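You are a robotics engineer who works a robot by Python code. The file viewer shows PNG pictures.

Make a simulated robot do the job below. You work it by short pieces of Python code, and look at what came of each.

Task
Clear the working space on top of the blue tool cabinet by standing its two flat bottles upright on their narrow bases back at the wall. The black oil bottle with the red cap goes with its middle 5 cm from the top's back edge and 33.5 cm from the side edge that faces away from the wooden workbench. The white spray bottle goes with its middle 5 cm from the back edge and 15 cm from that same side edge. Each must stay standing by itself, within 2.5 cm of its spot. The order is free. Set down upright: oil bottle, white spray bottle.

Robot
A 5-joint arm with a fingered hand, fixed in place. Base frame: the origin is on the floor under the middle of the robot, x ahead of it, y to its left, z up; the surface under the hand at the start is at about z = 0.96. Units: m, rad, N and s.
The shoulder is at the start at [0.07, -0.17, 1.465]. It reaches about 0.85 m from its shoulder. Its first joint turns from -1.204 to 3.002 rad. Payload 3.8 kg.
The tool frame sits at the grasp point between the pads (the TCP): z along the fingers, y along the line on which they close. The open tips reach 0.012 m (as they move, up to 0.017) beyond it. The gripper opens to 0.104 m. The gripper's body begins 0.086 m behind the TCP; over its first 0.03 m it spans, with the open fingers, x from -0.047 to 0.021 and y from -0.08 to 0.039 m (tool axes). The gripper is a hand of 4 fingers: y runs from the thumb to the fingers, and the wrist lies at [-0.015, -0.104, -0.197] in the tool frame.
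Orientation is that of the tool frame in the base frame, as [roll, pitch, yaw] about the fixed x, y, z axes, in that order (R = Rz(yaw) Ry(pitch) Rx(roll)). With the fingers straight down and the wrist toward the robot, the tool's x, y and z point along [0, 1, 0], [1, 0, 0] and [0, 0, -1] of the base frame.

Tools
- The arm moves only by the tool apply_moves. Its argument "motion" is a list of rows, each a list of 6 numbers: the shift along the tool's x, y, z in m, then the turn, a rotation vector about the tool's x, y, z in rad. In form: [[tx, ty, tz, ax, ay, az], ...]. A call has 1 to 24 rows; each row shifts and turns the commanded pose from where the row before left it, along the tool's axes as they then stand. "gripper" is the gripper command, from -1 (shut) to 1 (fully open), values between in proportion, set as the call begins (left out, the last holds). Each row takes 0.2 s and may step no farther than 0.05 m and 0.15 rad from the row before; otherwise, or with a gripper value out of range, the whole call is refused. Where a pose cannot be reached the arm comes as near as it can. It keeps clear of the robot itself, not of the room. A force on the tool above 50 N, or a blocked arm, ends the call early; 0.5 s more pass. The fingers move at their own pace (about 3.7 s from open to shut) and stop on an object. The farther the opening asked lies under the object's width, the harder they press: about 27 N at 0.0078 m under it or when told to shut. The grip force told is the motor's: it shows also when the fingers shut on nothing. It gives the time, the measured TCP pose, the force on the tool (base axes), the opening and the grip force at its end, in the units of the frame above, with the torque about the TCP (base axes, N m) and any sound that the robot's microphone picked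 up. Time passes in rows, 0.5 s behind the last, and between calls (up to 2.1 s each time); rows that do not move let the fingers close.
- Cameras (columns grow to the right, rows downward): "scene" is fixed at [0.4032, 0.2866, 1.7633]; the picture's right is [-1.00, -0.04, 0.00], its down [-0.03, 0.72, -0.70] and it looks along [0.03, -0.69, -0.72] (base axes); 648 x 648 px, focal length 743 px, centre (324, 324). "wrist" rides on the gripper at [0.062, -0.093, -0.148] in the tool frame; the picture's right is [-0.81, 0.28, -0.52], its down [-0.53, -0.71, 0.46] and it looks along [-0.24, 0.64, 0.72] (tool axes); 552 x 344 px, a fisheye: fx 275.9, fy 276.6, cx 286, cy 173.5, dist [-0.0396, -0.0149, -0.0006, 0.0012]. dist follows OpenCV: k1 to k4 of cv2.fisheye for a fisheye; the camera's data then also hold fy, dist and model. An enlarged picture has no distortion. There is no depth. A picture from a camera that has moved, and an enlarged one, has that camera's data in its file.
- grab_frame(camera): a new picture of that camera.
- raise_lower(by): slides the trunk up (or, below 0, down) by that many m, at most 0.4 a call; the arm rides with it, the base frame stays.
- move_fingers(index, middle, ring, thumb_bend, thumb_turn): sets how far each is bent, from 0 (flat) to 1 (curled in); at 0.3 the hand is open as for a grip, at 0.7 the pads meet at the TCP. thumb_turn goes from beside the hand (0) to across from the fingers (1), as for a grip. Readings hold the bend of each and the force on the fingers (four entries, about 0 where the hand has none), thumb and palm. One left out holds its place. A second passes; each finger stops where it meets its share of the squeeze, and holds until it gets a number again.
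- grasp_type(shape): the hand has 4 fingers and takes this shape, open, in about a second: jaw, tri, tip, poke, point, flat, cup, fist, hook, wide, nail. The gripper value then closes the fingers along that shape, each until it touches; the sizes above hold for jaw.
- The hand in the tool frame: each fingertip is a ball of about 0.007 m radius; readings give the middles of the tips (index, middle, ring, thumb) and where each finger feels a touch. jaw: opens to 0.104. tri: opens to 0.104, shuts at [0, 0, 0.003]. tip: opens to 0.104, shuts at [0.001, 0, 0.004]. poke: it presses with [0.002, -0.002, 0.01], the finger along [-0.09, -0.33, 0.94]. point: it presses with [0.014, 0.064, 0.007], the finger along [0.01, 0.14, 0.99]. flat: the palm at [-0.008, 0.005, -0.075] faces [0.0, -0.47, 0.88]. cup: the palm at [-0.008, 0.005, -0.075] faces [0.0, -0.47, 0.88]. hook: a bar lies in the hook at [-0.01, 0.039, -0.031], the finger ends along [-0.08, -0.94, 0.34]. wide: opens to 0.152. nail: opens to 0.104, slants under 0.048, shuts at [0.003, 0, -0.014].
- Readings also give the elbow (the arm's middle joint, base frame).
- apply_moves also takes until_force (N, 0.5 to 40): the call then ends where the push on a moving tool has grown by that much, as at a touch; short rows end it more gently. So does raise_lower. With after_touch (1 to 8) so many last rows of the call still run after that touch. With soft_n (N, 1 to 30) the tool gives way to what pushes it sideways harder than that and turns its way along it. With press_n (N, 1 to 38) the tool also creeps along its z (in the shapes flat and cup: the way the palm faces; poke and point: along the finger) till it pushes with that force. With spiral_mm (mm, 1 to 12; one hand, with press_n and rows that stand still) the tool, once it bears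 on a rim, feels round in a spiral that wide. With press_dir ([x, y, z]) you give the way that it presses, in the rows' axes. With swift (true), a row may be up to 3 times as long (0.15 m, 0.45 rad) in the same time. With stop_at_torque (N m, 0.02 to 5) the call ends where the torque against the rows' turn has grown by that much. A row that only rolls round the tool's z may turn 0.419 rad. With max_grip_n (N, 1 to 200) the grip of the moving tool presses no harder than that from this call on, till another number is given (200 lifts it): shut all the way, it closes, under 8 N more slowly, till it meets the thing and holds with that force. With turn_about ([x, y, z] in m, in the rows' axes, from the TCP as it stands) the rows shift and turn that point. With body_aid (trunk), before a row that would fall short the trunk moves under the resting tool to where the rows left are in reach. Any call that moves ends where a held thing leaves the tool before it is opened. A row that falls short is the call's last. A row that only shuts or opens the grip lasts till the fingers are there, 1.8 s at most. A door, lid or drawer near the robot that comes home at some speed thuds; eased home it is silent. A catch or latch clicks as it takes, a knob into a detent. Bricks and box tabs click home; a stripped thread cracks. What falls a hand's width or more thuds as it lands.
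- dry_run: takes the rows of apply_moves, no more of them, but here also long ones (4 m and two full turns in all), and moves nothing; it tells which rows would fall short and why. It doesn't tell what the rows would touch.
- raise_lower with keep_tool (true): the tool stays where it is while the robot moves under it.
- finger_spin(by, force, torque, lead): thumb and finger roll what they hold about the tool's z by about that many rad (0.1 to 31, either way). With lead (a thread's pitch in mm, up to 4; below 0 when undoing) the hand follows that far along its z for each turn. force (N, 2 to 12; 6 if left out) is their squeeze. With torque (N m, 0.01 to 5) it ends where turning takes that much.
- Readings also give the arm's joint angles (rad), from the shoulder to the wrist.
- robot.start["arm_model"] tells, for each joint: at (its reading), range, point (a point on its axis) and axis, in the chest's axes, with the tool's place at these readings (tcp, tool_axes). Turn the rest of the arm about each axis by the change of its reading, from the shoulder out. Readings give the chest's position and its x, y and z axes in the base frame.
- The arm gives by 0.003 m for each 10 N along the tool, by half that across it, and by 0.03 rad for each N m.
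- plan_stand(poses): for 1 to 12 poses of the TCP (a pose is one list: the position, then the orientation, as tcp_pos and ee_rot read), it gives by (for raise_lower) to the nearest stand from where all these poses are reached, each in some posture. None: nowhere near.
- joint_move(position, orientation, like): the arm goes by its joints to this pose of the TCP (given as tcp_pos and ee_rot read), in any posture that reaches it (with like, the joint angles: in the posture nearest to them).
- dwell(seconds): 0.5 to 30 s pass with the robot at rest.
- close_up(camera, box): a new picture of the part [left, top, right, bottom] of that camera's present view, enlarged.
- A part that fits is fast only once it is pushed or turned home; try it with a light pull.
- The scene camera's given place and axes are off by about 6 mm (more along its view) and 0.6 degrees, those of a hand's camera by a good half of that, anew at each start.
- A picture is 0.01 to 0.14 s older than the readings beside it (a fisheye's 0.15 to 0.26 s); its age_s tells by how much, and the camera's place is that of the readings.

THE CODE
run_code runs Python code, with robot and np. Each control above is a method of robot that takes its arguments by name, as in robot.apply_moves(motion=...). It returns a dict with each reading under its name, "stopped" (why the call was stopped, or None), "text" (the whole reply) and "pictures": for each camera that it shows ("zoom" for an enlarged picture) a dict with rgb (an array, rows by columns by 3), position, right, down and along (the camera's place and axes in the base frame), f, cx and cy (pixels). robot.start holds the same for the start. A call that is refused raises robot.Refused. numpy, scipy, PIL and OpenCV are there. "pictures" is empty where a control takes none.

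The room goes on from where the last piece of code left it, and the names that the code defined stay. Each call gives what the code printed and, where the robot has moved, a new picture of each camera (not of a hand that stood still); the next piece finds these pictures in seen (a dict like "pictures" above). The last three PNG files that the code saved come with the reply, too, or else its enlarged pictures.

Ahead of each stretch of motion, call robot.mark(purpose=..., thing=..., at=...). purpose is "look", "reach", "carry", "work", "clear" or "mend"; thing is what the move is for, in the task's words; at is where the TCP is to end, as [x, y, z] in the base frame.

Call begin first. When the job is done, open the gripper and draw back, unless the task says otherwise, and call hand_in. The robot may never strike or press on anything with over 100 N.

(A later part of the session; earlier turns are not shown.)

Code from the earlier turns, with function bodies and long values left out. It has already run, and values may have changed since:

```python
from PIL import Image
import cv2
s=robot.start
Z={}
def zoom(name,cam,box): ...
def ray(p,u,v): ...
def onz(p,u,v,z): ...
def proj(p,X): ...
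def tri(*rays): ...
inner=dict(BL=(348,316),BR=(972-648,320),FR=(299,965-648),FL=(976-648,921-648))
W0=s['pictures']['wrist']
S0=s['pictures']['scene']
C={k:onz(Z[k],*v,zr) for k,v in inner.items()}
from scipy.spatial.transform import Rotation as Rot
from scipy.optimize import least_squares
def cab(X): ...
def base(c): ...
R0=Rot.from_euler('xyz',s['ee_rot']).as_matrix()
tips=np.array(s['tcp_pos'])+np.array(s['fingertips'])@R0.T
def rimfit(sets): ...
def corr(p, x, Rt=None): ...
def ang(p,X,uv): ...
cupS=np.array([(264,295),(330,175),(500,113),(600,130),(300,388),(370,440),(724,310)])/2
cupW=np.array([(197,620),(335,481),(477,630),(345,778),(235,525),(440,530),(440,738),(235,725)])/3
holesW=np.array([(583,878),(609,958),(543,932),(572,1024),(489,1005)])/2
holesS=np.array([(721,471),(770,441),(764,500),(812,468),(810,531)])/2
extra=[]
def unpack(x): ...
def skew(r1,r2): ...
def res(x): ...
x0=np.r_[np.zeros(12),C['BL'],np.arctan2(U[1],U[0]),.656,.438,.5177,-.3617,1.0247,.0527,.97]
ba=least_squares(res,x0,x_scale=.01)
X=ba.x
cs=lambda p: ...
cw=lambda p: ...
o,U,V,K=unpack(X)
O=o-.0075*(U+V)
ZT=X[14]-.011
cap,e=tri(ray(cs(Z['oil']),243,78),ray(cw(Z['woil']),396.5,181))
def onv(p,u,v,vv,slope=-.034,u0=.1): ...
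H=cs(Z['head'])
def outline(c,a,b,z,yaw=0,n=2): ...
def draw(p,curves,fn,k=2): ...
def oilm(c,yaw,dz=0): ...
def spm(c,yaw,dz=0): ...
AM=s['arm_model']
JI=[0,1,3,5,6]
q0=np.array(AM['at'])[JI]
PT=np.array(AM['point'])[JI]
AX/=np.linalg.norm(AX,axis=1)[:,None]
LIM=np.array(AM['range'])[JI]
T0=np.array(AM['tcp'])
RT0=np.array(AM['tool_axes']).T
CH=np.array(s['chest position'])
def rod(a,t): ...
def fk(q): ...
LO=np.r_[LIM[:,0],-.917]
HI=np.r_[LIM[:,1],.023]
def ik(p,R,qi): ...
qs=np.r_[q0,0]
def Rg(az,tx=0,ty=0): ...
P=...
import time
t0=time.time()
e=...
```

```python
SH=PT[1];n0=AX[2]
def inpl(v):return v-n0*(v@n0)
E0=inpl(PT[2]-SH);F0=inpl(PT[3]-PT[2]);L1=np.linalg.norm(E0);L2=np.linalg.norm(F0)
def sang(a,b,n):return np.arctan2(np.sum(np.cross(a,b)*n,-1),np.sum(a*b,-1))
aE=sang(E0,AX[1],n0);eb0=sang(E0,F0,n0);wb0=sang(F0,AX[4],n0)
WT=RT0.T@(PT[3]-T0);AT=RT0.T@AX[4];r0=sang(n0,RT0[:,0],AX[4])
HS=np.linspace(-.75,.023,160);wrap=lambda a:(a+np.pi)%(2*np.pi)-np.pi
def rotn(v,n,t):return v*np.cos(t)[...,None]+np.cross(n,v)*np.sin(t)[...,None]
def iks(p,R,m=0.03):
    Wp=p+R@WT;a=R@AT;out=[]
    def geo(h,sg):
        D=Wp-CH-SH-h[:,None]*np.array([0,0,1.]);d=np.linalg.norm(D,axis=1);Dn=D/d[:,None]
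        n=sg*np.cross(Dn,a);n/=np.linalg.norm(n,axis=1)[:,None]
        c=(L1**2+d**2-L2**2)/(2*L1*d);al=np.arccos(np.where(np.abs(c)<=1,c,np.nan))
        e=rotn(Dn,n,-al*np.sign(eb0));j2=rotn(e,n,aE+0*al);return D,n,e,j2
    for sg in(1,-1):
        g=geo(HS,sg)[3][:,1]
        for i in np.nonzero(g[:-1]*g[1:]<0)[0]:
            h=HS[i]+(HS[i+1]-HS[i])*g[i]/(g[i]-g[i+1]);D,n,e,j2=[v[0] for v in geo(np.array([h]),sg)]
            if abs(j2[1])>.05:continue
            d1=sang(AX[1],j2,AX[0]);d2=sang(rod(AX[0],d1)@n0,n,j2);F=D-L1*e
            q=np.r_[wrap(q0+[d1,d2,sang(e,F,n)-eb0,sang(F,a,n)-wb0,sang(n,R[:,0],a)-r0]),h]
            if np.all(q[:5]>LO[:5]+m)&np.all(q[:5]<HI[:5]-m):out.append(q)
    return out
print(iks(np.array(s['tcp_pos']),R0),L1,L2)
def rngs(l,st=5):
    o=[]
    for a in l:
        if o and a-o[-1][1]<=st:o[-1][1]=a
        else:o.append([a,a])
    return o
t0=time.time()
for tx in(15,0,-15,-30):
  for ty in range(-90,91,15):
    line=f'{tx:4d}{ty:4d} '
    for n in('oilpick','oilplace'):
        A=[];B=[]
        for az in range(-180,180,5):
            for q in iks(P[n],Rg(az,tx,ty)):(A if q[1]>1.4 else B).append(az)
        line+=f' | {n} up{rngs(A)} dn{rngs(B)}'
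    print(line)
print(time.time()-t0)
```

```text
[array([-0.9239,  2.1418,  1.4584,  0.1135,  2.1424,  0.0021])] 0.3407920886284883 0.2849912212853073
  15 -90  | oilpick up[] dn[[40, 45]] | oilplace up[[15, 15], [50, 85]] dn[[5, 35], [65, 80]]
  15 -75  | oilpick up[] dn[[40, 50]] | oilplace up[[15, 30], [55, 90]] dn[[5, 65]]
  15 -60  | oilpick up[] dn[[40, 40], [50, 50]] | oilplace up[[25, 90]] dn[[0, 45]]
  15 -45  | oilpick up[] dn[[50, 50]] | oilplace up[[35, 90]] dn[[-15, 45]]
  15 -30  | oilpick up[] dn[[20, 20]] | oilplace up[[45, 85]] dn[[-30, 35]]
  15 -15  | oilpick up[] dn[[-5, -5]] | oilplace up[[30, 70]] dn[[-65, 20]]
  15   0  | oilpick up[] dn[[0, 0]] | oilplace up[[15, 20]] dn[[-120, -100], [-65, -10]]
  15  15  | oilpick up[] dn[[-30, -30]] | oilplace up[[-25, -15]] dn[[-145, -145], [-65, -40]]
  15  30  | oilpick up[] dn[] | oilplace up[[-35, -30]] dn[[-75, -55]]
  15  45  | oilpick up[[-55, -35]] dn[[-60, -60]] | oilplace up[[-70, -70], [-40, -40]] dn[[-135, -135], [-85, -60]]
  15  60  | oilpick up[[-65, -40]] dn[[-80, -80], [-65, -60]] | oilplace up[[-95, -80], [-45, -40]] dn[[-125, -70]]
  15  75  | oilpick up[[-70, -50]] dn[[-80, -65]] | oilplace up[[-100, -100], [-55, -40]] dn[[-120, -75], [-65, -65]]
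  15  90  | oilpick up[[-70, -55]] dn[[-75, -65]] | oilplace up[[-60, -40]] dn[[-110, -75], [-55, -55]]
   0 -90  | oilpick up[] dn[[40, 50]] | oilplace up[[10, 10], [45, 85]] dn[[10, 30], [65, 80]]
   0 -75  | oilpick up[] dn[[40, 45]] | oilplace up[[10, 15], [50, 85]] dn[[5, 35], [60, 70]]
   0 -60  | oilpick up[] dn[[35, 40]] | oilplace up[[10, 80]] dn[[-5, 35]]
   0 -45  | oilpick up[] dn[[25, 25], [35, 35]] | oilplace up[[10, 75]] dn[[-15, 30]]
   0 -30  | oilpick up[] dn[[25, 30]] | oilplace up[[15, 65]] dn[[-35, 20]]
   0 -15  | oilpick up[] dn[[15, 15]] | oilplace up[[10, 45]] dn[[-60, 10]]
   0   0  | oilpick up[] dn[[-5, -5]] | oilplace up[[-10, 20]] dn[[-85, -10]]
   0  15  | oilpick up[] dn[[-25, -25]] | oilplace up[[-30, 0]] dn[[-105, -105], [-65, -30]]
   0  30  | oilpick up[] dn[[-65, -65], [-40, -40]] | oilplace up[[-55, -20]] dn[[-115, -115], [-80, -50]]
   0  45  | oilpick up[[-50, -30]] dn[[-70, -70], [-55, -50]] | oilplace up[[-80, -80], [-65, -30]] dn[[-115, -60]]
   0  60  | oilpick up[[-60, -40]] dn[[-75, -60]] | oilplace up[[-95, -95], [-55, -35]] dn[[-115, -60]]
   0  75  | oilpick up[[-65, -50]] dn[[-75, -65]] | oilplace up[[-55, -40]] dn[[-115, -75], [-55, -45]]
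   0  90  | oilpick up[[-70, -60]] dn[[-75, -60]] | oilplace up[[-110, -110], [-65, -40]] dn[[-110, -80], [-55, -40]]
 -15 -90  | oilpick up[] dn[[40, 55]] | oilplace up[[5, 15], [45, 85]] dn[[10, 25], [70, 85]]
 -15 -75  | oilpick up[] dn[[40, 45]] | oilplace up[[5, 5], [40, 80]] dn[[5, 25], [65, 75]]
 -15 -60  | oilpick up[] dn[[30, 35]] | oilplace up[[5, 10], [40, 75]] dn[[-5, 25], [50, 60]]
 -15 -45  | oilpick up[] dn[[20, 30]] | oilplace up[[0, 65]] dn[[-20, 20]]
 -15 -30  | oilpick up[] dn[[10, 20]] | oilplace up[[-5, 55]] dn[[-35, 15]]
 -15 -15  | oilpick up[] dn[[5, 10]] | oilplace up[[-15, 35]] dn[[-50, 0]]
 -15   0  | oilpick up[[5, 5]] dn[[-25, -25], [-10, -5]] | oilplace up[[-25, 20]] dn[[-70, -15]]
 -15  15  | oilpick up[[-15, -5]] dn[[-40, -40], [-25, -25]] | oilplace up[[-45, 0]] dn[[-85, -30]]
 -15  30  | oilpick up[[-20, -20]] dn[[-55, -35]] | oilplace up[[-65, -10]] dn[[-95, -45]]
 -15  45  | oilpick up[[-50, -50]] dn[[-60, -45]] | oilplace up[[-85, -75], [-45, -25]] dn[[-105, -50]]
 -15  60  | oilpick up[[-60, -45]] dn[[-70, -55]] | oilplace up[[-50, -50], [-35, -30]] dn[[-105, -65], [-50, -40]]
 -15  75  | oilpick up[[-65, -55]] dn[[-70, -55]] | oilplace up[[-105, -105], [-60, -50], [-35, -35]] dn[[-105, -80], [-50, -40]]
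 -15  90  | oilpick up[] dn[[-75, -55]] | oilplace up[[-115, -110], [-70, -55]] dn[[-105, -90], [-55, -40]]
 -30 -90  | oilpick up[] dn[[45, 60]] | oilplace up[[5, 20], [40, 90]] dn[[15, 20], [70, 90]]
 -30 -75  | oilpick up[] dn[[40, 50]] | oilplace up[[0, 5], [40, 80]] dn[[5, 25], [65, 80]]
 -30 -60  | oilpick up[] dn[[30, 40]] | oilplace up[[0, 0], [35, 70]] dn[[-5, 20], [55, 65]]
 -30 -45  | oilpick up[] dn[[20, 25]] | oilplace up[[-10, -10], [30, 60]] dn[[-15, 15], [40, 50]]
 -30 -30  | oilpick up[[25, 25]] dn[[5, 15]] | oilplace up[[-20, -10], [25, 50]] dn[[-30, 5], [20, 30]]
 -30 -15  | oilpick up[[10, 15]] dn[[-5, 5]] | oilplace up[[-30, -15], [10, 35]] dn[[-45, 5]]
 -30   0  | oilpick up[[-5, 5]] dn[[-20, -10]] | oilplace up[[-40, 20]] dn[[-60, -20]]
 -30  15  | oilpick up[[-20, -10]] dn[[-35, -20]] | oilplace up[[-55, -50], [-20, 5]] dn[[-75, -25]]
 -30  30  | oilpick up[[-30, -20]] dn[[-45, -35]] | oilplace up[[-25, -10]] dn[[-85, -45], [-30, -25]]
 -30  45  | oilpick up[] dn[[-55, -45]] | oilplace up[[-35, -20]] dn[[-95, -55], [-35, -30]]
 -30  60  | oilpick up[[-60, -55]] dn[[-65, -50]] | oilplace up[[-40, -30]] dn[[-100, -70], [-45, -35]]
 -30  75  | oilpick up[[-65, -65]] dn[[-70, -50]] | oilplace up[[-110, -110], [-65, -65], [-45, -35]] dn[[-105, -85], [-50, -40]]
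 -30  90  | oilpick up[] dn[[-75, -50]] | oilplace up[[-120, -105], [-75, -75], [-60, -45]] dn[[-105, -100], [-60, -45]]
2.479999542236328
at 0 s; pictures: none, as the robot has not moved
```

```python
AZ=np.radians(np.arange(-180,181,1.))
def yawsol(p,tx,ty,h,m=.03):
    Rb=Rg(0,tx,ty);w=Rb@WT;a0=Rb@AT;out=[]
    def rz(v,t):return np.stack([v[0]*np.cos(t)-v[1]*np.sin(t),v[0]*np.sin(t)+v[1]*np.cos(t),v[2]+0*t],1)
    def geo(t,sg):
        D=p+rz(w,t)-CH-SH-[0,0,h];a=rz(a0,t);d=np.linalg.norm(D,axis=1);Dn=D/d[:,None]
        n=sg*np.cross(Dn,a);n/=np.linalg.norm(n,axis=1)[:,None]
        c=(L1**2+d**2-L2**2)/(2*L1*d);al=np.arccos(np.where(np.abs(c)<=1,c,np.nan))
        e=rotn(Dn,n,-al*np.sign(eb0));return D,n,e,rotn(e,n,aE+0*al),a,rz(Rb[:,0],t)
    for sg in(1,-1):
        g=geo(AZ,sg)[3][:,1]
        for i in np.nonzero(g[:-1]*g[1:]<0)[0]:
            t=AZ[i]+(AZ[i+1]-AZ[i])*g[i]/(g[i]-g[i+1]);D,n,e,j2,a,xx=[v[0] for v in geo(np.array([t]),sg)]
            if abs(j2[1])>.05:continue
            d1=sang(AX[1],j2,AX[0]);d2=sang(rod(AX[0],d1)@n0,n,j2);F=D-L1*e
            q=np.r_[wrap(q0+[d1,d2,sang(e,F,n)-eb0,sang(F,a,n)-wb0,sang(n,xx,a)-r0]),h]
            if np.all(q[:5]>LO[:5]+m)&np.all(q[:5]<HI[:5]-m):out.append((np.degrees(t),q))
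    return sorted(out,key=lambda a:a[0])
def sh(l):return ' '.join(f"{a:.0f}({q[1]:.1f})" for a,q in l)
for tx in(10,0,-10):
  for ty in(-30,-15,0,15,30,45,60,90):
    for h in(.02,-.07):
        print(tx,ty,h,'|',' | '.join(sh(yawsol(P[n],tx,ty,h)).ljust(34) for n in P))
```

```text
10 -30 0.02 | 16(0.3)                            | -36(0.7) 33(2.1)                   |                                    | -0(0.4)                           
10 -30 -0.07 | 15(0.3)                            | -35(0.7) 68(2.0)                   |                                    | 1(0.4) 41(2.5)                    
10 -15 0.02 | -7(0.3)                            | -66(0.7) 20(2.2)                   |                                    | -22(0.4)                          
10 -15 -0.07 | -7(0.3)                            | -62(0.7) 49(2.2)                   |                                    | -19(0.5)                          
10 0 0.02 | -39(0.3)                           | -107(0.7)                          |                                    | -53(0.5)                          
10 0 -0.07 | -38(0.3)                           | -99(0.8) 16(2.2)                   |                                    | -48(0.5)                          
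10 15 0.02 | -63(0.3)                           | -130(0.7) -34(2.1)                 |                                    | -80(0.5)                          
10 15 -0.07 | -63(0.3)                           | -14(2.1)                           |                                    | -76(0.5)                          
10 30 0.02 | -74(0.4)                           | -131(0.7)                          |                                    | -91(0.5) -54(2.5)                 
10 30 -0.07 | -75(0.4)                           | -131(0.8) -32(2.0)                 | 3(2.4)                             | -91(0.5) -42(2.4)                 
10 45 0.02 | -76(0.4)                           | -123(0.8) -75(1.9)                 | -62(0.3)                           | -92(0.5) -69(2.4)                 
10 45 -0.07 | -79(0.4) -56(2.5)                  | -128(0.8) -43(1.8)                 | -8(2.1)                            | -94(0.6) -57(2.3)                 
10 60 0.02 | -73(0.4)                           | -107(1.0) -98(2.0)                 | -61(0.3)                           | -88(0.6)                          
10 60 -0.07 | -77(0.4)                           | -120(1.0)                          | -21(1.8)                           | -92(0.6) -73(2.3)                 
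10 90 0.02 | -59(0.5)                           | -58(1.0)                           | -43(0.6)                           | -67(0.7)                          
10 90 -0.07 | -61(0.6)                           | -49(1.2)                           | -26(1.1)                           | -72(0.8)                          
0 -30 0.02 | 12(0.3)                            | -35(0.7) 16(2.0)                   | 29(0.1)                            | -4(0.5)                           
0 -30 -0.07 | 10(0.3)                            | -37(0.8) 54(1.9)                   |                                    | -5(0.5) 29(2.5)                   
0 -15 0.02 | -8(0.3)                            | -61(0.7) 7(2.1)                    |                                    | -24(0.5)                          
0 -15 -0.07 | -9(0.3)                            | -60(0.8) 36(2.0)                   |                                    | -23(0.5) 17(2.5)                  
0 0 0.02 | -31(0.3)                           | -88(0.7) -12(2.1)                  |                                    | -47(0.5)                          
0 0 -0.07 | -32(0.3)                           | -86(0.8) 12(2.1)                   |                                    | -46(0.5) -2(2.5)                  
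0 15 0.02 | -51(0.3)                           | -106(0.8) -34(2.0)                 |                                    | -67(0.5)                          
0 15 -0.07 | -52(0.4)                           | -106(0.8) -10(2.0)                 | 15(2.5)                            | -66(0.5) -22(2.4)                 
0 30 0.02 | -62(0.4)                           | -112(0.8) -55(1.9)                 | -48(0.2)                           | -79(0.5) -52(2.4)                 
0 30 -0.07 | -65(0.4)                           | -116(0.8) -28(1.9)                 | 2(2.3)                             | -80(0.6)                          
0 45 0.02 | -67(0.4)                           | -108(0.9) -82(1.9)                 |                                    | -82(0.6) -68(2.4)                 
0 45 -0.07 | -70(0.4)                           | -116(0.9) -40(1.7)                 | -22(2.0) -11(2.0)                  | -85(0.6) -58(2.3)                 
0 60 0.02 | -66(0.5)                           | -70(1.2)                           | -53(0.4)                           |                                   
0 60 -0.07 | -70(0.5)                           | -108(1.1) -47(1.5)                 |                                    | -85(0.7) -74(2.4)                 
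0 90 0.02 | -56(0.5)                           | -56(0.9)                           | -39(0.6)                           | -63(0.7)                          
0 90 -0.07 | -57(0.6)                           | -48(1.1)                           | -23(1.0)                           | -66(0.8)                          
-10 -30 0.02 | 10(0.3)                            | -31(0.8) -2(2.0)                   | 25(0.1)                            | -5(0.5)                           
-10 -30 -0.07 | 8(0.3)                             | -36(0.8) 45(1.8)                   |                                    | -7(0.5) 18(2.4)                   
-10 -15 0.02 | -7(0.3)                            | -53(0.8) -7(2.0)                   | 8(0.1)                             | -23(0.5) -2(2.5)                  
-10 -15 -0.07 | -9(0.3)                            | -56(0.8) 29(1.9)                   |                                    | -24(0.5) 8(2.4)                   
-10 0 0.02 | -26(0.3)                           | -74(0.8) -20(2.0)                  | -11(0.2)                           | -42(0.5) -17(2.5)                 
-10 0 -0.07 | -28(0.3)                           | -77(0.8) 10(1.9)                   |                                    | -42(0.5) -7(2.4)                  
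-10 15 0.02 | -42(0.4)                           | -89(0.8) -40(1.9)                  | -28(0.2)                           | -58(0.5)                          
-10 15 -0.07 | -44(0.4)                           | -93(0.9) -9(1.9)                   | 5(2.4)                             | -59(0.5) -24(2.4)                 
-10 30 0.02 | -53(0.4)                           | -96(0.9)                           | -40(0.3)                           | -69(0.6) -52(2.4)                 
-10 30 -0.07 | -56(0.4)                           | -103(0.9) -25(1.8)                 |                                    | -71(0.6)                          
-10 45 0.02 |                                    | -90(1.0) -85(2.0)                  | -47(0.4)                           | -73(0.6)                          
-10 45 -0.07 | -63(0.5)                           | -104(1.0) -36(1.6)                 |                                    | -77(0.6) -61(2.3)                 
-10 60 0.02 | -59(0.5)                           | -56(1.2)                           | -45(0.5)                           | -71(0.7)                          
-10 60 -0.07 | -64(0.5)                           | -96(1.9) -43(1.4)                  |                                    | -78(0.7) -75(2.4)                 
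-10 90 0.02 | -54(0.5)                           | -56(0.9)                           | -37(0.6)                           | -60(0.7)                          
-10 90 -0.07 | -53(0.6)                           | -48(1.1)                           | -22(1.0)                           | -61(0.8)
at 0 s; pictures: none, as the robot has not moved
```

```python
def onx(p,u,v,x):
    o,d=ray(p,u,v);o=R0.T@(o-s['tcp_pos']);d=R0.T@d;return o+d*(x-o[0])/d[0]
for n,(u,v,x) in dict(iPIP=(266,569,.018),iDIP=(222,706,.015),iMCP=(345,280,.014),mPIP=(135,447,-.002),mDIP=(148,621,-.003),tIP=(1027,667,.009)).items():print(n,onx(cs(Z['tipsS']),u/2,v/2,x))
def handsph(w):
    k=(0.104-w)/2
    return np.array([[.006,.058-k,.003,.008],[-.011,.059-k,.004,.008],[0,-.058+k,.002,.008],
      [.010,.049-.6*k,-.026,.011],[-.011,.066-.55*k,-.030,.011],[-.032,.056-.5*k,-.03,.011],[0,-.05+.8*k,-.016,.011],
      [.012,.037,-.062,.013],[-.011,.04,-.066,.014],[-.034,.037,-.062,.013],[0,-.03,-.06,.02],
      [0,.005,-.09,.024],[-.023,.005,-.09,.024],[0,-.03,-.11,.025],[-.023,-.03,-.11,.025],
      [-.015,-.06,-.138,.038],[-.015,-.08,-.165,.038],[.066,-.10,-.158,.024]])
def spheres(q,w):
    p,R,Pj,A=fk(q);h=handsph(w);c=[p+h[:,:3]@R.T];r=[h[:,3]]
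    c.append(Pj[3]+np.outer([-.025,0,.025],A[3]));r.append([.04]*3)
    t=np.linspace(0,1,8)[:,None];c.append(Pj[2]+t*(Pj[3]-Pj[2]));r.append(np.linspace(.06,.042,8))
    c.append(Pj[1]+t*(Pj[2]-Pj[1]));r.append([.06]*8)
    return cab(np.vstack(c)),np.concatenate(r)
def dbox(c,cen,half,yaw=0):
    d=c-cen;x=d[:,0]*np.cos(yaw)+d[:,1]*np.sin(yaw);y=-d[:,0]*np.sin(yaw)+d[:,1]*np.cos(yaw)
    e=np.abs(np.stack([x,y,d[:,2]],1))-half;return np.linalg.norm(np.maximum(e,0),axis=1)+np.minimum(e.max(1),0)
def dspray(c,u,v,yaw):return np.minimum(dbox(c,[u,v,1.05],[.054,.028,.09],yaw),dbox(c,[u+.009*np.cos(yaw),v+.009*np.sin(yaw),1.185],[.048,.015,.045],yaw))
def doil(c,u,v,yaw):return np.minimum(dbox(c,[u,v,1.05],[.058,.028,.09],yaw),dbox(c,[u,v,1.16],[.019,.019,.026],yaw))
WALL=-.011
def clr(q,w,oil=None,sp=None):
    c,r=spheres(q,w);o=dict(wall=(c[:,1]-WALL-r).min(),top=(dbox(c,[.337,.24,.5],[.337,.25,.535])-r).min())
    if oil is not None:o['oil']=(doil(c,*oil)-r).min()
    if sp is not None:o['sp']=(dspray(c,*sp)-r).min()
    return o
SP0=(.099,.36,-.034);OIL0=(.0747,.161,np.pi/2)
def fam(p,tx,ty,w,**k):
    out=[]
    for h in np.r_[.02,np.arange(0,-.5,-.02)]:
        for a,q in yawsol(p,tx,ty,h):
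            c=clr(q,w,**k)
            if c['wall']>.003 and min(v for n,v in c.items() if n!='wall')>.025:out.append((a,q,c))
    return out
def ext(l):
    o=''
    for nm,ll in(('up',[x for x in l if x[1][1]>1.4]),('dn',[x for x in l if x[1][1]<=1.4])):
        if ll:
            a=min(ll,key=lambda x:x[0]);b=max(ll,key=lambda x:x[0]);o+=f'{nm} {a[0]:.0f}@{a[1][5]:.2f}..{b[0]:.0f}@{b[1][5]:.2f} '.ljust(27)
        else:o+=' '*27
    return o
for tx in(15,7,0,-7,-15,-22):
  for ty in(-30,-15,0,15,30,45):
    print(f'{tx:4d}{ty:4d}',ext(fam(P['oilpick'],tx,ty,.06,sp=SP0)),'|',ext(fam(P['oilplace']+.003*V,tx,ty,.055,sp=SP0)))
print()
for tx in(7,0,-10,-20):
  for ty in(10,20,30,45,60,75,90):
    print(f'{tx:4d}{ty:4d}',ext(fam(P['sppick'],tx,ty,.05,oil=(.335,.05,0))),'|',ext(fam(P['spplace']+.003*V,tx,ty,.04,oil=(.335,.05,0))))
```

```text
iPIP [ 0.018   0.0438 -0.0375]
iDIP [ 0.015   0.0526 -0.013 ]
iMCP [ 0.014   0.0301 -0.0791]
mPIP [-0.002   0.0633 -0.0413]
mDIP [-0.003   0.0652 -0.0126]
tIP [ 0.009  -0.0521 -0.0184]
  15 -30                                                        | up 45@0.02..91@-0.18       dn -5@-0.30..14@-0.38      
  15 -15                            dn -6@0.02..-6@0.02         | up 29@0.02..74@-0.16       dn 11@-0.34..11@-0.34      
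  15   0                            dn -44@0.02..-44@0.00       |                            dn -109@-0.08..-109@-0.08  
  15  15                            dn -72@0.00..-72@0.02       |                            dn -150@0.02..-149@0.00    
  15  30                            dn -82@-0.02..-81@0.02      |                            dn -143@0.00..-143@-0.04   
  15  45 up -58@-0.06..-32@-0.32    dn -82@0.00..-81@0.02       | up -72@0.02..-72@0.02      dn -135@-0.08..-131@0.02   
   7 -30                                                        | up 30@0.02..77@-0.20       dn -21@-0.26..-8@-0.34     
   7 -15                            dn -8@0.02..-8@0.02         | up 17@0.02..58@-0.18                                  
   7   0                            dn -36@0.00..-36@0.02       | up 24@-0.12..26@-0.18      dn -101@0.02..-86@-0.14    
   7  15                            dn -59@0.00..-59@0.02       |                            dn -123@0.02..-120@-0.06   
   7  30 up -35@-0.08..-33@-0.10    dn -71@-0.02..-70@0.02      |                            dn -127@-0.04..-125@0.02   
   7  45 up -54@-0.08..-30@-0.34    dn -75@-0.02..-73@0.02      | up -76@0.02..-53@-0.02     dn -125@-0.12..-119@0.02   
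   0 -30                                                        | up 17@0.02..68@-0.22       dn -32@-0.20..-24@-0.28    
   0 -15                            dn -8@0.02..-8@0.02         | up 9@0.02..50@-0.20        dn -62@-0.02..-23@-0.36    
   0   0                            dn -31@0.00..-31@0.02       | up 16@-0.08..25@-0.20      dn -88@0.00..-71@-0.22     
   0  15                            dn -52@-0.02..-51@0.02      |                            dn -108@-0.02..-103@-0.14  
   0  30 up -36@-0.08..-36@-0.08    dn -64@-0.02..-62@0.02      | up -54@0.02..-54@0.02      dn -116@-0.08..-112@0.02   
   0  45 up -55@-0.08..-29@-0.36    dn -68@-0.02..-67@0.02      | up -81@0.02..-52@-0.02     dn -118@-0.14..-108@0.02   
  -7 -30                                                        | up 3@0.02..62@-0.22        dn -37@-0.10..-32@-0.24    
  -7 -15                            dn -8@0.02..-8@0.02         | up -1@0.02..45@-0.22       dn -58@-0.06..-43@-0.28    
  -7   0                            dn -28@0.00..-27@0.02       | up 10@-0.06..24@-0.22      dn -80@-0.04..-59@-0.30    
  -7  15 up -11@-0.14..-6@-0.20     dn -46@-0.02..-45@0.02      |                            dn -97@-0.06..-87@-0.24    
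  -7  30                            dn -57@-0.02..-56@0.02      | up -60@0.02..-47@0.00      dn -107@-0.12..-101@0.02   
  -7  45 up -53@-0.10..-28@-0.38                                | up -84@0.02..-49@-0.02     dn -112@-0.18..-96@0.02    
 -15 -30                                                        | up -9@0.02..57@-0.24       dn -36@-0.14..-27@0.02     
 -15 -15                            dn -6@0.02..-6@0.02         | up -15@0.02..41@-0.22      dn -54@-0.10..-49@0.02     
 -15   0 up 5@-0.18..8@-0.22        dn -24@0.00..-24@0.02       | up -27@0.02..23@-0.22      dn -73@-0.10..-67@-0.24    
 -15  15 up -18@-0.12..-3@-0.30     dn -40@-0.02..-39@0.02      | up -46@0.02..-21@-0.02     dn -89@-0.12..-82@0.02     
 -15  30 up -22@-0.24..-19@-0.28    dn -51@-0.02..-49@0.02      | up -63@0.00..-36@-0.02     dn -99@-0.16..-87@0.02     
 -15  45 up -52@-0.14..-29@-0.44                                | up -85@0.02..-43@-0.02     dn -106@-0.20..-49@0.00    
 -22 -30                                                        | up -16@0.02..53@-0.24      dn -35@-0.18..-19@0.02     
 -22 -15                                                        | up -25@0.02..39@-0.24      dn -52@-0.16..-41@0.02     
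 -22   0 up -3@-0.16..9@-0.30       dn -21@0.00..-20@0.02       | up -38@0.02..22@-0.24      dn -68@-0.14..-59@0.02     
 -22  15 up -21@-0.14..-4@-0.34     dn -36@-0.02..-34@0.02      | up -55@0.02..-9@-0.06      dn -83@-0.16..-71@0.02     
 -22  30 up -28@-0.22..-18@-0.36                                | up -68@-0.02..-26@-0.04    dn -94@-0.20..-71@0.02     
 -22  45                                                        | up -86@-0.02..-32@-0.06    dn -101@-0.20..-35@-0.04   

   7  10                                                        |                            dn -69@0.02..-51@-0.22     
   7  20 up -4@-0.02..19@-0.12                                  |                            dn -81@0.02..-52@-0.32     
   7  30 up -8@-0.04..13@-0.18      dn -55@0.02..-55@0.02       | up -53@0.02..-47@-0.02     dn -87@-0.02..-58@-0.38    
   7  45 up -14@-0.06..6@-0.20      dn -60@0.02..-60@0.02       | up -69@0.02..-45@-0.16     dn -92@-0.10..-88@-0.24    
   7  60 up -30@-0.08..-0@-0.16     dn -59@0.02..-59@0.02       | up -79@0.00..-46@-0.34     dn -92@-0.14..-85@0.02     
   7  75 up -26@-0.48..-2@-0.30     dn -53@-0.02..-31@-0.08     | up -84@-0.04..-53@-0.42    dn -86@-0.12..-76@0.02     
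   7  90 up -26@-0.48..-1@-0.28     dn -41@0.02..-12@-0.12      | up -86@-0.10..-61@-0.48    dn -74@-0.12..-66@0.02     
   0  10 up 16@-0.06..30@-0.14                                  |                            dn -61@0.00..-40@-0.30     
   0  20 up -2@-0.04..23@-0.18      dn -40@0.02..-40@0.02       |                            dn -72@-0.02..-42@-0.38    
   0  30 up -2@-0.06..16@-0.18      dn -49@0.00..-48@0.02       | up -52@0.02..-47@-0.02     dn -80@-0.06..-59@-0.38    
   0  45 up -10@-0.40..8@-0.20                                  | up -68@0.02..-47@-0.14     dn -86@-0.14..-82@0.02     
   0  60 up -32@-0.10..3@-0.22      dn -53@0.02..-53@0.02       | up -78@0.00..-46@-0.36     dn -87@-0.14..-81@0.00     
   0  75 up -25@-0.48..-1@-0.20     dn -46@-0.04..-19@-0.08     | up -83@-0.06..-55@-0.44    dn -80@-0.10..-71@0.02     
   0  90 up -28@-0.48..-3@-0.20     dn -39@0.02..-7@-0.16       | up -87@-0.12..-64@-0.48    dn -71@-0.14..-63@0.02     
 -10  10 up 2@-0.06..33@-0.18       dn -24@-0.02..-23@0.02      | up -29@0.02..-10@-0.14     dn -54@-0.06..-26@-0.42    
 -10  20 up -13@-0.06..26@-0.18     dn -33@0.02..-33@0.02       | up -31@-0.06..-22@-0.14    dn -64@-0.08..-49@-0.36    
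 -10  30 up 3@-0.08..19@-0.18       dn -40@0.02..-40@0.02       | up -52@0.02..-27@-0.20     dn -72@-0.12..-69@-0.24    
 -10  45 up -13@-0.08..11@-0.20     dn -47@0.02..-47@0.02       | up -66@0.00..-37@-0.40     dn -79@-0.16..-73@0.02     
 -10  60 up -29@-0.10..5@-0.22      dn -47@0.00..-45@0.02       | up -77@-0.02..-47@-0.40    dn -80@-0.12..-71@0.02     
 -10  75 up -26@-0.48..1@-0.24      dn -38@0.02..-12@-0.10      | up -84@-0.08..-57@-0.48    dn -75@-0.12..-65@0.02     
 -10  90 up -35@-0.48..-2@-0.26     dn -37@0.02..-3@-0.22       | up -88@-0.16..-70@-0.48    dn -64@-0.14..-60@-0.02    
 -20  10 up 12@-0.10..37@-0.18      dn -18@0.02..-18@0.02       | up -31@0.00..-5@-0.30      dn -49@-0.12..-46@-0.26    
 -20  20 up 1@-0.10..29@-0.18                                   | up -37@-0.06..-15@-0.32    dn -58@-0.14..-54@0.02     
 -20  30 up -6@-0.10..22@-0.20      dn -34@0.02..-34@0.02       | up -54@0.02..-24@-0.34     dn -66@-0.16..-60@0.02     
 -20  45 up -17@-0.10..13@-0.22     dn -39@0.02..-39@0.02       | up -65@-0.04..-61@-0.10    dn -73@-0.14..-64@0.02     
 -20  60 up -22@-0.48..6@-0.22      dn -36@0.02..-9@-0.08       | up -77@-0.04..-49@-0.46    dn -72@-0.10..-63@0.02     
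 -20  75 up -29@-0.48..1@-0.24      dn -34@0.02..-3@-0.16       | up -85@-0.12..-62@-0.48    dn -69@-0.14..-60@0.02     
 -20  90 up -51@-0.46..-49@-0.48    dn -36@0.02..-4@-0.28       | up -91@-0.20..-77@-0.48    dn -59@-0.14..-58@-0.06
at 0 s; pictures: none, as the robot has not moved
```

```python
def dn(p,tx,ty,h,m=-.2):
    l=[x for x in yawsol(p,tx,ty,h,m) if x[1][1]<1.4];return l[0] if l else None
def show(n,p,tx,ty,h,w,**k):
    r=dn(p,tx,ty,h)
    if r is None:print(n,tx,ty,h,None);return
    print(n,tx,ty,h,f'az {r[0]:.1f}',r[1].round(2),{a:round(float(b),3) for a,b in clr(r[1],w,**k).items()})
for tx,ty in((0,0),(5,0),(5,8),(10,8)):
  for h in(.02,-.02):
    show('opick',P['oilpick'],tx,ty,h,.06,sp=SP0);show('opick+.05',P['oilpick']+[0,0,.05],tx,ty,h,.06,sp=SP0);show('oplace',P['oilplace']+.004*V,tx,ty,h,.06,sp=SP0)
print()
for tx,ty in((0,25),(-5,20),(-5,30),(-10,30),(-10,40),(-5,40)):
  for h in(.02,-.02):
    show('spick',P['sppick'],tx,ty,h,.05);show('spick+.04',P['sppick']+[0,0,.04],tx,ty,h,.05);show('splace',P['spplace']+.002*V,tx,ty,h,.045,oil=(.335,.055,-.5))
def pose(p,R):return list(map(float,np.r_[p,Rot.from_matrix(R).as_euler('xyz')]))
for n,tx,ty in(('oilpick',5,0),('oilplace',5,0),('sppick',-10,35),('spplace',-10,35)):
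    a,q=dn(P[n],tx,ty,.02);print(n,robot.plan_stand(poses=[pose(P[n],Rg(a,tx,ty))])['text'])
```

```text
opick 0 0 0.02 az -31.2 [ 0.62  0.32  1.54 -1.59  0.44  0.02] {'wall': 0.106, 'top': 0.129, 'sp': 0.034}
opick+.05 0 0 0.02 az -31.8 [ 0.7   0.33  1.59 -1.71  0.42  0.02] {'wall': 0.106, 'top': 0.163, 'sp': 0.048}
oplace 0 0 0.02 az -88.4 [ 0.63  0.74  1.22 -1.69  1.14  0.02] {'wall': 0.017, 'top': 0.129, 'sp': 0.172}
opick 0 0 -0.02 az -31.7 [ 0.68  0.32  1.58 -1.69  0.42 -0.02] {'wall': 0.106, 'top': 0.119, 'sp': 0.02}
opick+.05 0 0 -0.02 az -31.8 [ 0.78  0.33  1.61 -1.8   0.39 -0.02] {'wall': 0.106, 'top': 0.142, 'sp': 0.032}
oplace 0 0 -0.02 az -88.6 [ 0.68  0.76  1.26 -1.78  1.1  -0.02] {'wall': 0.017, 'top': 0.129, 'sp': 0.167}
opick 5 0 0.02 az -34.4 [ 0.68  0.31  1.46 -1.66  0.46  0.02] {'wall': 0.104, 'top': 0.126, 'sp': 0.035}
opick+.05 5 0 0.02 az -34.7 [ 0.76  0.32  1.5  -1.78  0.44  0.02] {'wall': 0.104, 'top': 0.176, 'sp': 0.049}
oplace 5 0 0.02 az -97.2 [ 0.72  0.73  1.09 -1.74  1.22  0.02] {'wall': 0.017, 'top': 0.126, 'sp': 0.171}
opick 5 0 -0.02 az -34.7 [ 0.74  0.32  1.5  -1.75  0.45 -0.02] {'wall': 0.104, 'top': 0.126, 'sp': 0.019}
opick+.05 5 0 -0.02 az -34.4 [ 0.84  0.32  1.52 -1.86  0.41 -0.02] {'wall': 0.104, 'top': 0.156, 'sp': 0.031}
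oplace 5 0 -0.02 az -96.3 [ 0.77  0.75  1.14 -1.82  1.17 -0.02] {'wall': 0.016, 'top': 0.126, 'sp': 0.165}
opick 5 8 0.02 az -47.3 [ 0.64  0.32  1.51 -1.66  0.75  0.02] {'wall': 0.106, 'top': 0.124, 'sp': 0.037}
opick+.05 5 8 0.02 az -47.8 [ 0.73  0.33  1.55 -1.78  0.73  0.02] {'wall': 0.106, 'top': 0.17, 'sp': 0.051}
oplace 5 8 0.02 az -110.6 [ 0.68  0.73  1.15 -1.78  1.52  0.02] {'wall': 0.031, 'top': 0.124, 'sp': 0.17}
opick 5 8 -0.02 az -47.7 [ 0.71  0.33  1.54 -1.76  0.73 -0.02] {'wall': 0.106, 'top': 0.124, 'sp': 0.023}
opick+.05 5 8 -0.02 az -47.5 [ 0.81  0.34  1.57 -1.87  0.7  -0.02] {'wall': 0.106, 'top': 0.149, 'sp': 0.036}
oplace 5 8 -0.02 az -109.9 [ 0.73  0.75  1.2  -1.86  1.47 -0.02] {'wall': 0.031, 'top': 0.124, 'sp': 0.164}
opick 10 8 0.02 az -53.5 [ 0.7   0.32  1.43 -1.73  0.84  0.02] {'wall': 0.106, 'top': 0.121, 'sp': 0.037}
opick+.05 10 8 0.02 az -53.6 [ 0.78  0.33  1.47 -1.85  0.81  0.02] {'wall': 0.106, 'top': 0.171, 'sp': 0.052}
oplace 10 8 0.02 az -125.0 [ 0.78  0.71  1.   -1.84  1.71  0.02] {'wall': 0.011, 'top': 0.121, 'sp': 0.169}
opick 10 8 -0.02 az -53.6 [ 0.76  0.33  1.47 -1.82  0.81 -0.02] {'wall': 0.106, 'top': 0.121, 'sp': 0.022}
opick+.05 10 8 -0.02 az -52.9 [ 0.86  0.33  1.49 -1.93  0.77 -0.02] {'wall': 0.106, 'top': 0.161, 'sp': 0.034}
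oplace 10 8 -0.02 az -122.7 [ 0.82  0.74  1.07 -1.92  1.64 -0.02] {'wall': 0.014, 'top': 0.121, 'sp': 0.163}

spick 0 25 0.02 az -44.5 [ 0.18  0.21  2.43 -1.87  0.97  0.02] {'wall': 0.309, 'top': 0.083}
spick+.04 0 25 0.02 az -45.4 [ 0.31  0.21  2.47 -2.05  0.95  0.02] {'wall': 0.309, 'top': 0.087}
splace 0 25 0.02 az -75.9 [ 0.67  0.53  1.39 -1.46  1.27  0.02] {'wall': 0.021, 'top': 0.164, 'oil': 0.1}
spick 0 25 -0.02 az -45.4 [ 0.31  0.21  2.47 -2.05  0.95 -0.02] {'wall': 0.309, 'top': 0.048}
spick+.04 0 25 -0.02 None
splace 0 25 -0.02 az -76.4 [ 0.74  0.54  1.42 -1.56  1.24 -0.02] {'wall': 0.021, 'top': 0.153, 'oil': 0.1}
spick -5 20 0.02 az -36.2 [ 0.17  0.21  2.43 -1.82  0.79  0.02] {'wall': 0.309, 'top': 0.084}
spick+.04 -5 20 0.02 az -37.1 [ 0.3   0.21  2.48 -2.    0.77  0.02] {'wall': 0.309, 'top': 0.086}
splace -5 20 0.02 az -67.0 [ 0.66  0.53  1.4  -1.42  1.08  0.02] {'wall': 0.016, 'top': 0.167, 'oil': 0.108}
spick -5 20 -0.02 az -37.1 [ 0.3   0.21  2.48 -2.    0.77 -0.02] {'wall': 0.309, 'top': 0.048}
spick+.04 -5 20 -0.02 az -37.7 [ 0.45  0.2   2.5  -2.17  0.75 -0.02] {'wall': 0.309, 'top': 0.062}
splace -5 20 -0.02 az -67.6 [ 0.73  0.54  1.43 -1.52  1.06 -0.02] {'wall': 0.016, 'top': 0.151, 'oil': 0.108}
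spick -5 30 0.02 az -44.0 [ 0.07  0.24  2.47 -1.69  1.02  0.02] {'wall': 0.31, 'top': 0.088}
spick+.04 -5 30 0.02 az -45.2 [ 0.2   0.24  2.52 -1.87  1.    0.02] {'wall': 0.311, 'top': 0.083}
splace -5 30 0.02 az -73.5 [ 0.57  0.55  1.48 -1.34  1.31  0.02] {'wall': 0.022, 'top': 0.162, 'oil': 0.1}
spick -5 30 -0.02 az -45.2 [ 0.2   0.24  2.52 -1.87  1.   -0.02] {'wall': 0.311, 'top': 0.047}
spick+.04 -5 30 -0.02 az -46.1 [ 0.36  0.23  2.55 -2.06  0.98 -0.02] {'wall': 0.311, 'top': 0.052}
splace -5 30 -0.02 az -74.7 [ 0.64  0.56  1.52 -1.45  1.29 -0.02] {'wall': 0.023, 'top': 0.136, 'oil': 0.1}
spick -10 30 0.02 az -40.4 [ 0.01  0.27  2.48 -1.56  0.97  0.02] {'wall': 0.311, 'top': 0.092}
spick+.04 -10 30 0.02 az -41.8 [ 0.14  0.25  2.54 -1.76  0.96  0.02] {'wall': 0.312, 'top': 0.083}
splace -10 30 0.02 az -68.8 [ 0.52  0.57  1.52 -1.25  1.26  0.02] {'wall': 0.02, 'top': 0.156, 'oil': 0.103}
spick -10 30 -0.02 az -41.8 [ 0.14  0.25  2.54 -1.76  0.96 -0.02] {'wall': 0.312, 'top': 0.049}
spick+.04 -10 30 -0.02 az -42.9 [ 0.3   0.24  2.58 -1.95  0.93 -0.02] {'wall': 0.312, 'top': 0.048}
splace -10 30 -0.02 az -70.2 [ 0.59  0.58  1.56 -1.36  1.24 -0.02] {'wall': 0.021, 'top': 0.129, 'oil': 0.103}
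spick -10 40 0.02 az -45.3 [-0.1   0.32  2.48 -1.36  1.19  0.02] {'wall': 0.312, 'top': 0.103}
spick+.04 -10 40 0.02 az -47.2 [ 0.02  0.31  2.56 -1.57  1.18  0.02] {'wall': 0.312, 'top': 0.089}
splace -10 40 0.02 az -72.3 [ 0.43  0.6   1.56 -1.12  1.45  0.02] {'wall': 0.024, 'top': 0.147, 'oil': 0.092}
spick -10 40 -0.02 az -47.2 [ 0.02  0.31  2.56 -1.57  1.18 -0.02] {'wall': 0.312, 'top': 0.056}
spick+.04 -10 40 -0.02 az -48.7 [ 0.18  0.28  2.61 -1.78  1.14 -0.02] {'wall': 0.314, 'top': 0.046}
splace -10 40 -0.02 az -74.2 [ 0.49  0.61  1.62 -1.24  1.44 -0.02] {'wall': 0.025, 'top': 0.118, 'oil': 0.093}
spick -5 40 0.02 az -48.9 [-0.04  0.29  2.48 -1.49  1.23  0.02] {'wall': 0.312, 'top': 0.097}
spick+.04 -5 40 0.02 az -50.5 [ 0.08  0.28  2.55 -1.69  1.22  0.02] {'wall': 0.313, 'top': 0.085}
splace -5 40 0.02 az -76.9 [ 0.47  0.58  1.54 -1.22  1.51  0.02] {'wall': 0.026, 'top': 0.15, 'oil': 0.09}
spick -5 40 -0.02 az -50.5 [ 0.08  0.28  2.55 -1.69  1.22 -0.02] {'wall': 0.313, 'top': 0.052}
spick+.04 -5 40 -0.02 az -51.8 [ 0.24  0.26  2.6  -1.89  1.19 -0.02] {'wall': 0.314, 'top': 0.046}
splace -5 40 -0.02 az -78.6 [ 0.54  0.59  1.59 -1.33  1.49 -0.02] {'wall': 0.027, 'top': 0.123, 'oil': 0.091}
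oilpick by: 0.0
oilplace by: 0.0
Traceback (most recent call last):
  File "code13", line 17, in <module>
    a,q=dn(P[n],tx,ty,.02);print(n,robot.plan_stand(poses=[pose(P[n],Rg(a,tx,ty))])['text'])
    ^^^
TypeError: cannot unpack non-iterable NoneType object
at 0 s; pictures: scene, wrist
```

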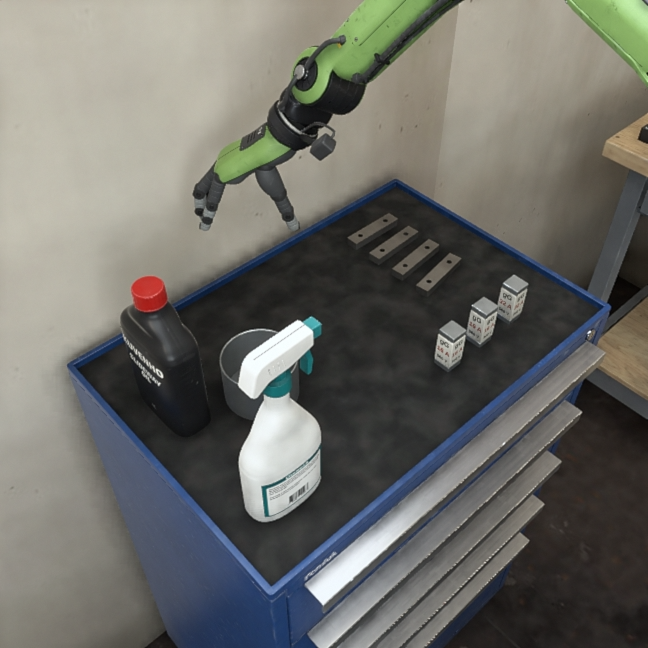

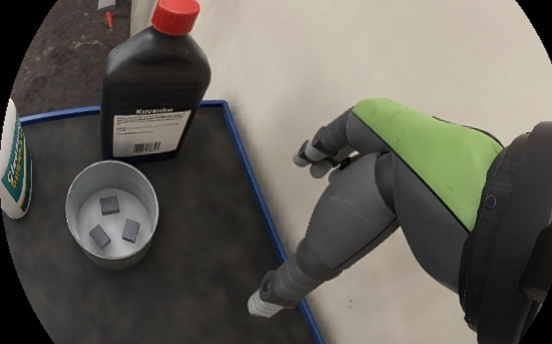

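```python
for n,tx,ty,dz in(('sppick',-3,25,0.003),('sppick',-3,25,.028),('spplace',-3,25,0)):
    p=P[n]+[0,0,dz];a,q=dn(p,tx,ty,.02);print(n,a,q,robot.plan_stand(poses=[pose(p,Rg(a,tx,ty))])['text'])
from scipy.interpolate import BSpline
def bbasis(N,nc):
    kn=np.r_[[0]*3,np.linspace(0,1,nc-2),[1]*3];return BSpline(kn,np.eye(nc),3)(np.linspace(0,1,N+1))
def planq(qa,qb,N,w,need,nc=7,xtra=None,**k):
    B=bbasis(N,nc);lin=qa[:5]+np.outer(np.linspace(0,1,nc),qb[:5]-qa[:5])
    def path(x):
        Cc=lin.copy();Cc[1:-1]+=x.reshape(-1,5);return np.c_[B@Cc,np.linspace(qa[5],qb[5],N+1)]
    def f(x):
        Q=path(x);F=[fk(q) for q in Q];p=np.array([a[0] for a in F]);R=np.array([a[1] for a in F])
        r=[np.diff(Q,axis=0).ravel(),3*np.diff(Q,2,axis=0).ravel(),8*np.diff(p,axis=0).ravel(),20*np.diff(p,2,axis=0).ravel(),np.diff(R,axis=0).ravel()]
        r.append(20*np.maximum(Q[:,:5]-HI[:5]+.04,0).ravel()+20*np.maximum(LO[:5]+.05-Q[:,:5],0).ravel())
        for q in Q[1:-1]:
            c=clr(q,w,**k);r.append([40*max(need[n]-c[n],0) for n in need])
        if xtra:r.append(xtra(Q,p,R))
        return np.concatenate(r)
    return path(least_squares(f,np.zeros((nc-2)*5),max_nfev=40).x)
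def report(Q,w,**k):
    pp=None
    for q in Q:
        p,R,_,_=fk(q);st=(0,0) if pp is None else(np.linalg.norm(p-pp[0]),Rot.from_matrix(pp[1].T@R).magnitude());pp=(p,R)
        print(q.round(2),cab(p).round(3),np.round(st,3),{a:round(float(b),3) for a,b in clr(q,w,**k).items()})
def rows(p,R,poses):
    o=[]
    for p2,R2 in poses:
        o.append(list(map(float,np.r_[R.T@(p2-p),Rot.from_matrix(R.T@R2).as_rotvec()])));p,R=p2,R2
    return o
H0=.02;GO=(7,5)
qa=np.r_[q0,H0];a,qb=dn(P['oilpick']+[0,0,.06],*GO,H0)
Q1=planq(qa,qb,24,.09,dict(wall=.035,oil=.025,sp=.05),oil=OIL0,sp=SP0)
report(Q1,.09,oil=OIL0,sp=SP0)
print(robot.dry_run(motion=rows(np.array(s['tcp_pos'])+[0,0,H0],R0,[fk(q)[:2] for q in Q1[1:]]))['text'])
```

```text
sppick -42.10237438680232 [ 0.1549  0.2209  2.4472 -1.8221  0.9285  0.02  ] by: 0.0
sppick -42.73692890576792 [ 0.2362  0.2184  2.4769 -1.9335  0.92    0.02  ] by: 0.0
spplace -72.68022570605561 [ 0.6436  0.5343  1.4087 -1.4138  1.223   0.02  ] by: -0.1
[-0.92  2.14  1.45  0.12  2.14  0.02] [0.257 0.112 1.173] [0 0] {'wall': 0.052, 'top': 0.126, 'oil': 0.112, 'sp': 0.173}
[-0.86  2.06  1.53  0.04  2.08  0.02] [0.26  0.117 1.177] [0.007 0.073] {'wall': 0.059, 'top': 0.129, 'oil': 0.117, 'sp': 0.172}
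[-0.79  1.98  1.6  -0.04  2.02  0.02] [0.262 0.122 1.181] [0.007 0.075] {'wall': 0.065, 'top': 0.129, 'oil': 0.121, 'sp': 0.169}
[-0.72  1.89  1.66 -0.12  1.96  0.02] [0.262 0.127 1.185] [0.006 0.076] {'wall': 0.071, 'top': 0.129, 'oil': 0.125, 'sp': 0.165}
[-0.66  1.79  1.72 -0.2   1.89  0.02] [0.261 0.131 1.188] [0.005 0.077] {'wall': 0.077, 'top': 0.129, 'oil': 0.128, 'sp': 0.159}
[-0.59  1.69  1.77 -0.28  1.81  0.02] [0.259 0.135 1.19 ] [0.005 0.076] {'wall': 0.082, 'top': 0.128, 'oil': 0.131, 'sp': 0.152}
[-0.53  1.59  1.82 -0.36  1.74  0.02] [0.256 0.138 1.192] [0.005 0.074] {'wall': 0.087, 'top': 0.128, 'oil': 0.131, 'sp': 0.143}
[-0.46  1.48  1.86 -0.44  1.66  0.02] [0.252 0.14  1.194] [0.005 0.072] {'wall': 0.092, 'top': 0.127, 'oil': 0.13, 'sp': 0.132}
[-0.4   1.38  1.89 -0.52  1.58  0.02] [0.246 0.143 1.195] [0.006 0.068] {'wall': 0.096, 'top': 0.126, 'oil': 0.127, 'sp': 0.119}
[-0.33  1.27  1.92 -0.6   1.5   0.02] [0.24  0.144 1.196] [0.007 0.064] {'wall': 0.099, 'top': 0.126, 'oil': 0.124, 'sp': 0.106}
[-0.26  1.17  1.95 -0.68  1.42  0.02] [0.232 0.145 1.197] [0.008 0.06 ] {'wall': 0.1, 'top': 0.126, 'oil': 0.12, 'sp': 0.092}
[-0.19  1.07  1.96 -0.77  1.34  0.02] [0.224 0.146 1.198] [0.009 0.056] {'wall': 0.101, 'top': 0.127, 'oil': 0.115, 'sp': 0.078}
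[-0.12  0.98  1.97 -0.85  1.26  0.02] [0.214 0.146 1.199] [0.009 0.053] {'wall': 0.101, 'top': 0.128, 'oil': 0.109, 'sp': 0.066}
[-0.05  0.89  1.98 -0.94  1.18  0.02] [0.204 0.146 1.2  ] [0.01  0.051] {'wall': 0.1, 'top': 0.13, 'oil': 0.103, 'sp': 0.058}
[ 0.02  0.81  1.98 -1.03  1.11  0.02] [0.193 0.146 1.202] [0.011 0.05 ] {'wall': 0.1, 'top': 0.132, 'oil': 0.094, 'sp': 0.055}
[ 0.1   0.74  1.97 -1.12  1.04  0.02] [0.182 0.146 1.204] [0.011 0.052] {'wall': 0.099, 'top': 0.135, 'oil': 0.083, 'sp': 0.059}
[ 0.17  0.67  1.95 -1.21  0.98  0.02] [0.17  0.146 1.205] [0.012 0.055] {'wall': 0.099, 'top': 0.132, 'oil': 0.071, 'sp': 0.069}
[ 0.25  0.61  1.92 -1.3   0.92  0.02] [0.158 0.146 1.208] [0.012 0.059] {'wall': 0.098, 'top': 0.126, 'oil': 0.058, 'sp': 0.073}
[ 0.33  0.55  1.89 -1.39  0.86  0.02] [0.145 0.147 1.21 ] [0.013 0.064] {'wall': 0.096, 'top': 0.125, 'oil': 0.046, 'sp': 0.081}
[ 0.4   0.5   1.85 -1.47  0.81  0.02] [0.133 0.148 1.213] [0.013 0.068] {'wall': 0.094, 'top': 0.127, 'oil': 0.036, 'sp': 0.081}
[ 0.48  0.46  1.79 -1.56  0.77  0.02] [0.121 0.149 1.216] [0.013 0.072] {'wall': 0.093, 'top': 0.133, 'oil': 0.03, 'sp': 0.075}
[ 0.56  0.42  1.73 -1.63  0.73  0.02] [0.109 0.151 1.22 ] [0.013 0.076] {'wall': 0.092, 'top': 0.142, 'oil': 0.029, 'sp': 0.068}
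[ 0.63  0.39  1.66 -1.7   0.7   0.02] [0.097 0.153 1.225] [0.013 0.079] {'wall': 0.092, 'top': 0.154, 'oil': 0.035, 'sp': 0.063}
[ 0.71  0.36  1.59 -1.77  0.67  0.02] [0.086 0.157 1.23 ] [0.013 0.081] {'wall': 0.093, 'top': 0.167, 'oil': 0.044, 'sp': 0.057}
[ 0.78  0.33  1.5  -1.83  0.64  0.02] [0.075 0.161 1.236] [0.013 0.082] {'wall': 0.096, 'top': 0.182, 'oil': 0.042, 'sp': 0.052}
every row is in reach
fingertips at the last pose, as now bent (base frame): [[0.675, -0.365, 1.206], [0.664, -0.377, 1.203], [0.652, -0.39, 1.206], [0.589, -0.287, 1.22]]
at 0 s; pictures: scene, wrist
```

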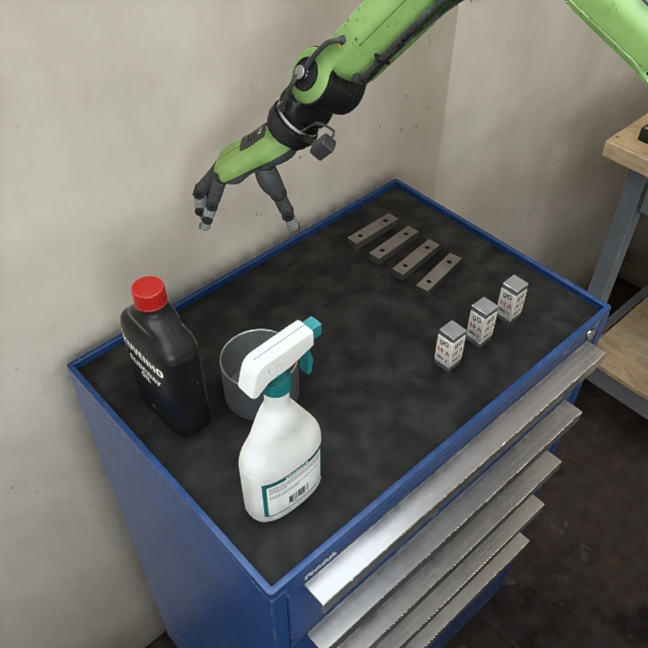

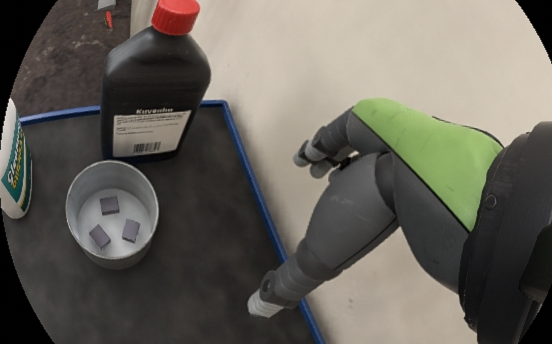

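```python
for n,tx,ty,dz in(('spplace',-3,25,0),('spplace',-3,25,0.04),('sppick',-3,25,0.003),('sppick',-3,25,.028),('oilplace',7,5,0),('oilplace',7,5,.04)):
    a,q=dn(P[n]+[0,0,dz],tx,ty,.02)
    Q=np.vstack([Q1[2:17:2],np.linspace(Q1[16],q,15)[1:]])
    print(n,dz,q.round(2),robot.dry_run(motion=rows(np.array(s['tcp_pos'])+[0,0,H0],R0,[fk(x)[:2] for x in Q]))['text'])
```

```text
spplace 0 [ 0.64  0.53  1.41 -1.41  1.22  0.02] every row is in reach
fingertips at the last pose, as now bent (base frame): [[0.679, -0.514, 1.197], [0.665, -0.52, 1.189], [0.649, -0.525, 1.185], [0.638, -0.404, 1.189]]
spplace 0.04 [ 0.71  0.54  1.44 -1.51  1.2   0.02] every row is in reach
fingertips at the last pose, as now bent (base frame): [[0.678, -0.514, 1.237], [0.664, -0.52, 1.229], [0.648, -0.525, 1.226], [0.639, -0.404, 1.229]]
sppick 0.003 [ 0.15  0.22  2.45 -1.82  0.93  0.02] every row is in reach
fingertips at the last pose, as now bent (base frame): [[0.52, -0.239, 1.2], [0.511, -0.251, 1.192], [0.499, -0.264, 1.188], [0.429, -0.165, 1.192]]
sppick 0.028 [ 0.24  0.22  2.48 -1.93  0.92  0.02] every row is in reach
fingertips at the last pose, as now bent (base frame): [[0.519, -0.239, 1.225], [0.51, -0.251, 1.217], [0.499, -0.264, 1.213], [0.43, -0.164, 1.217]]
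oilplace 0 [ 0.75  0.72  1.05 -1.77  1.45  0.02] every row is in reach
fingertips at the last pose, as now bent (base frame): [[0.51, -0.647, 1.146], [0.494, -0.642, 1.143], [0.478, -0.637, 1.146], [0.544, -0.536, 1.16]]
oilplace 0.04 [ 0.8   0.75  1.1  -1.85  1.39  0.02] every row is in reach
fingertips at the last pose, as now bent (base frame): [[0.512, -0.647, 1.186], [0.496, -0.643, 1.183], [0.479, -0.638, 1.186], [0.543, -0.535, 1.201]]
at 0 s; pictures: scene, wrist
```

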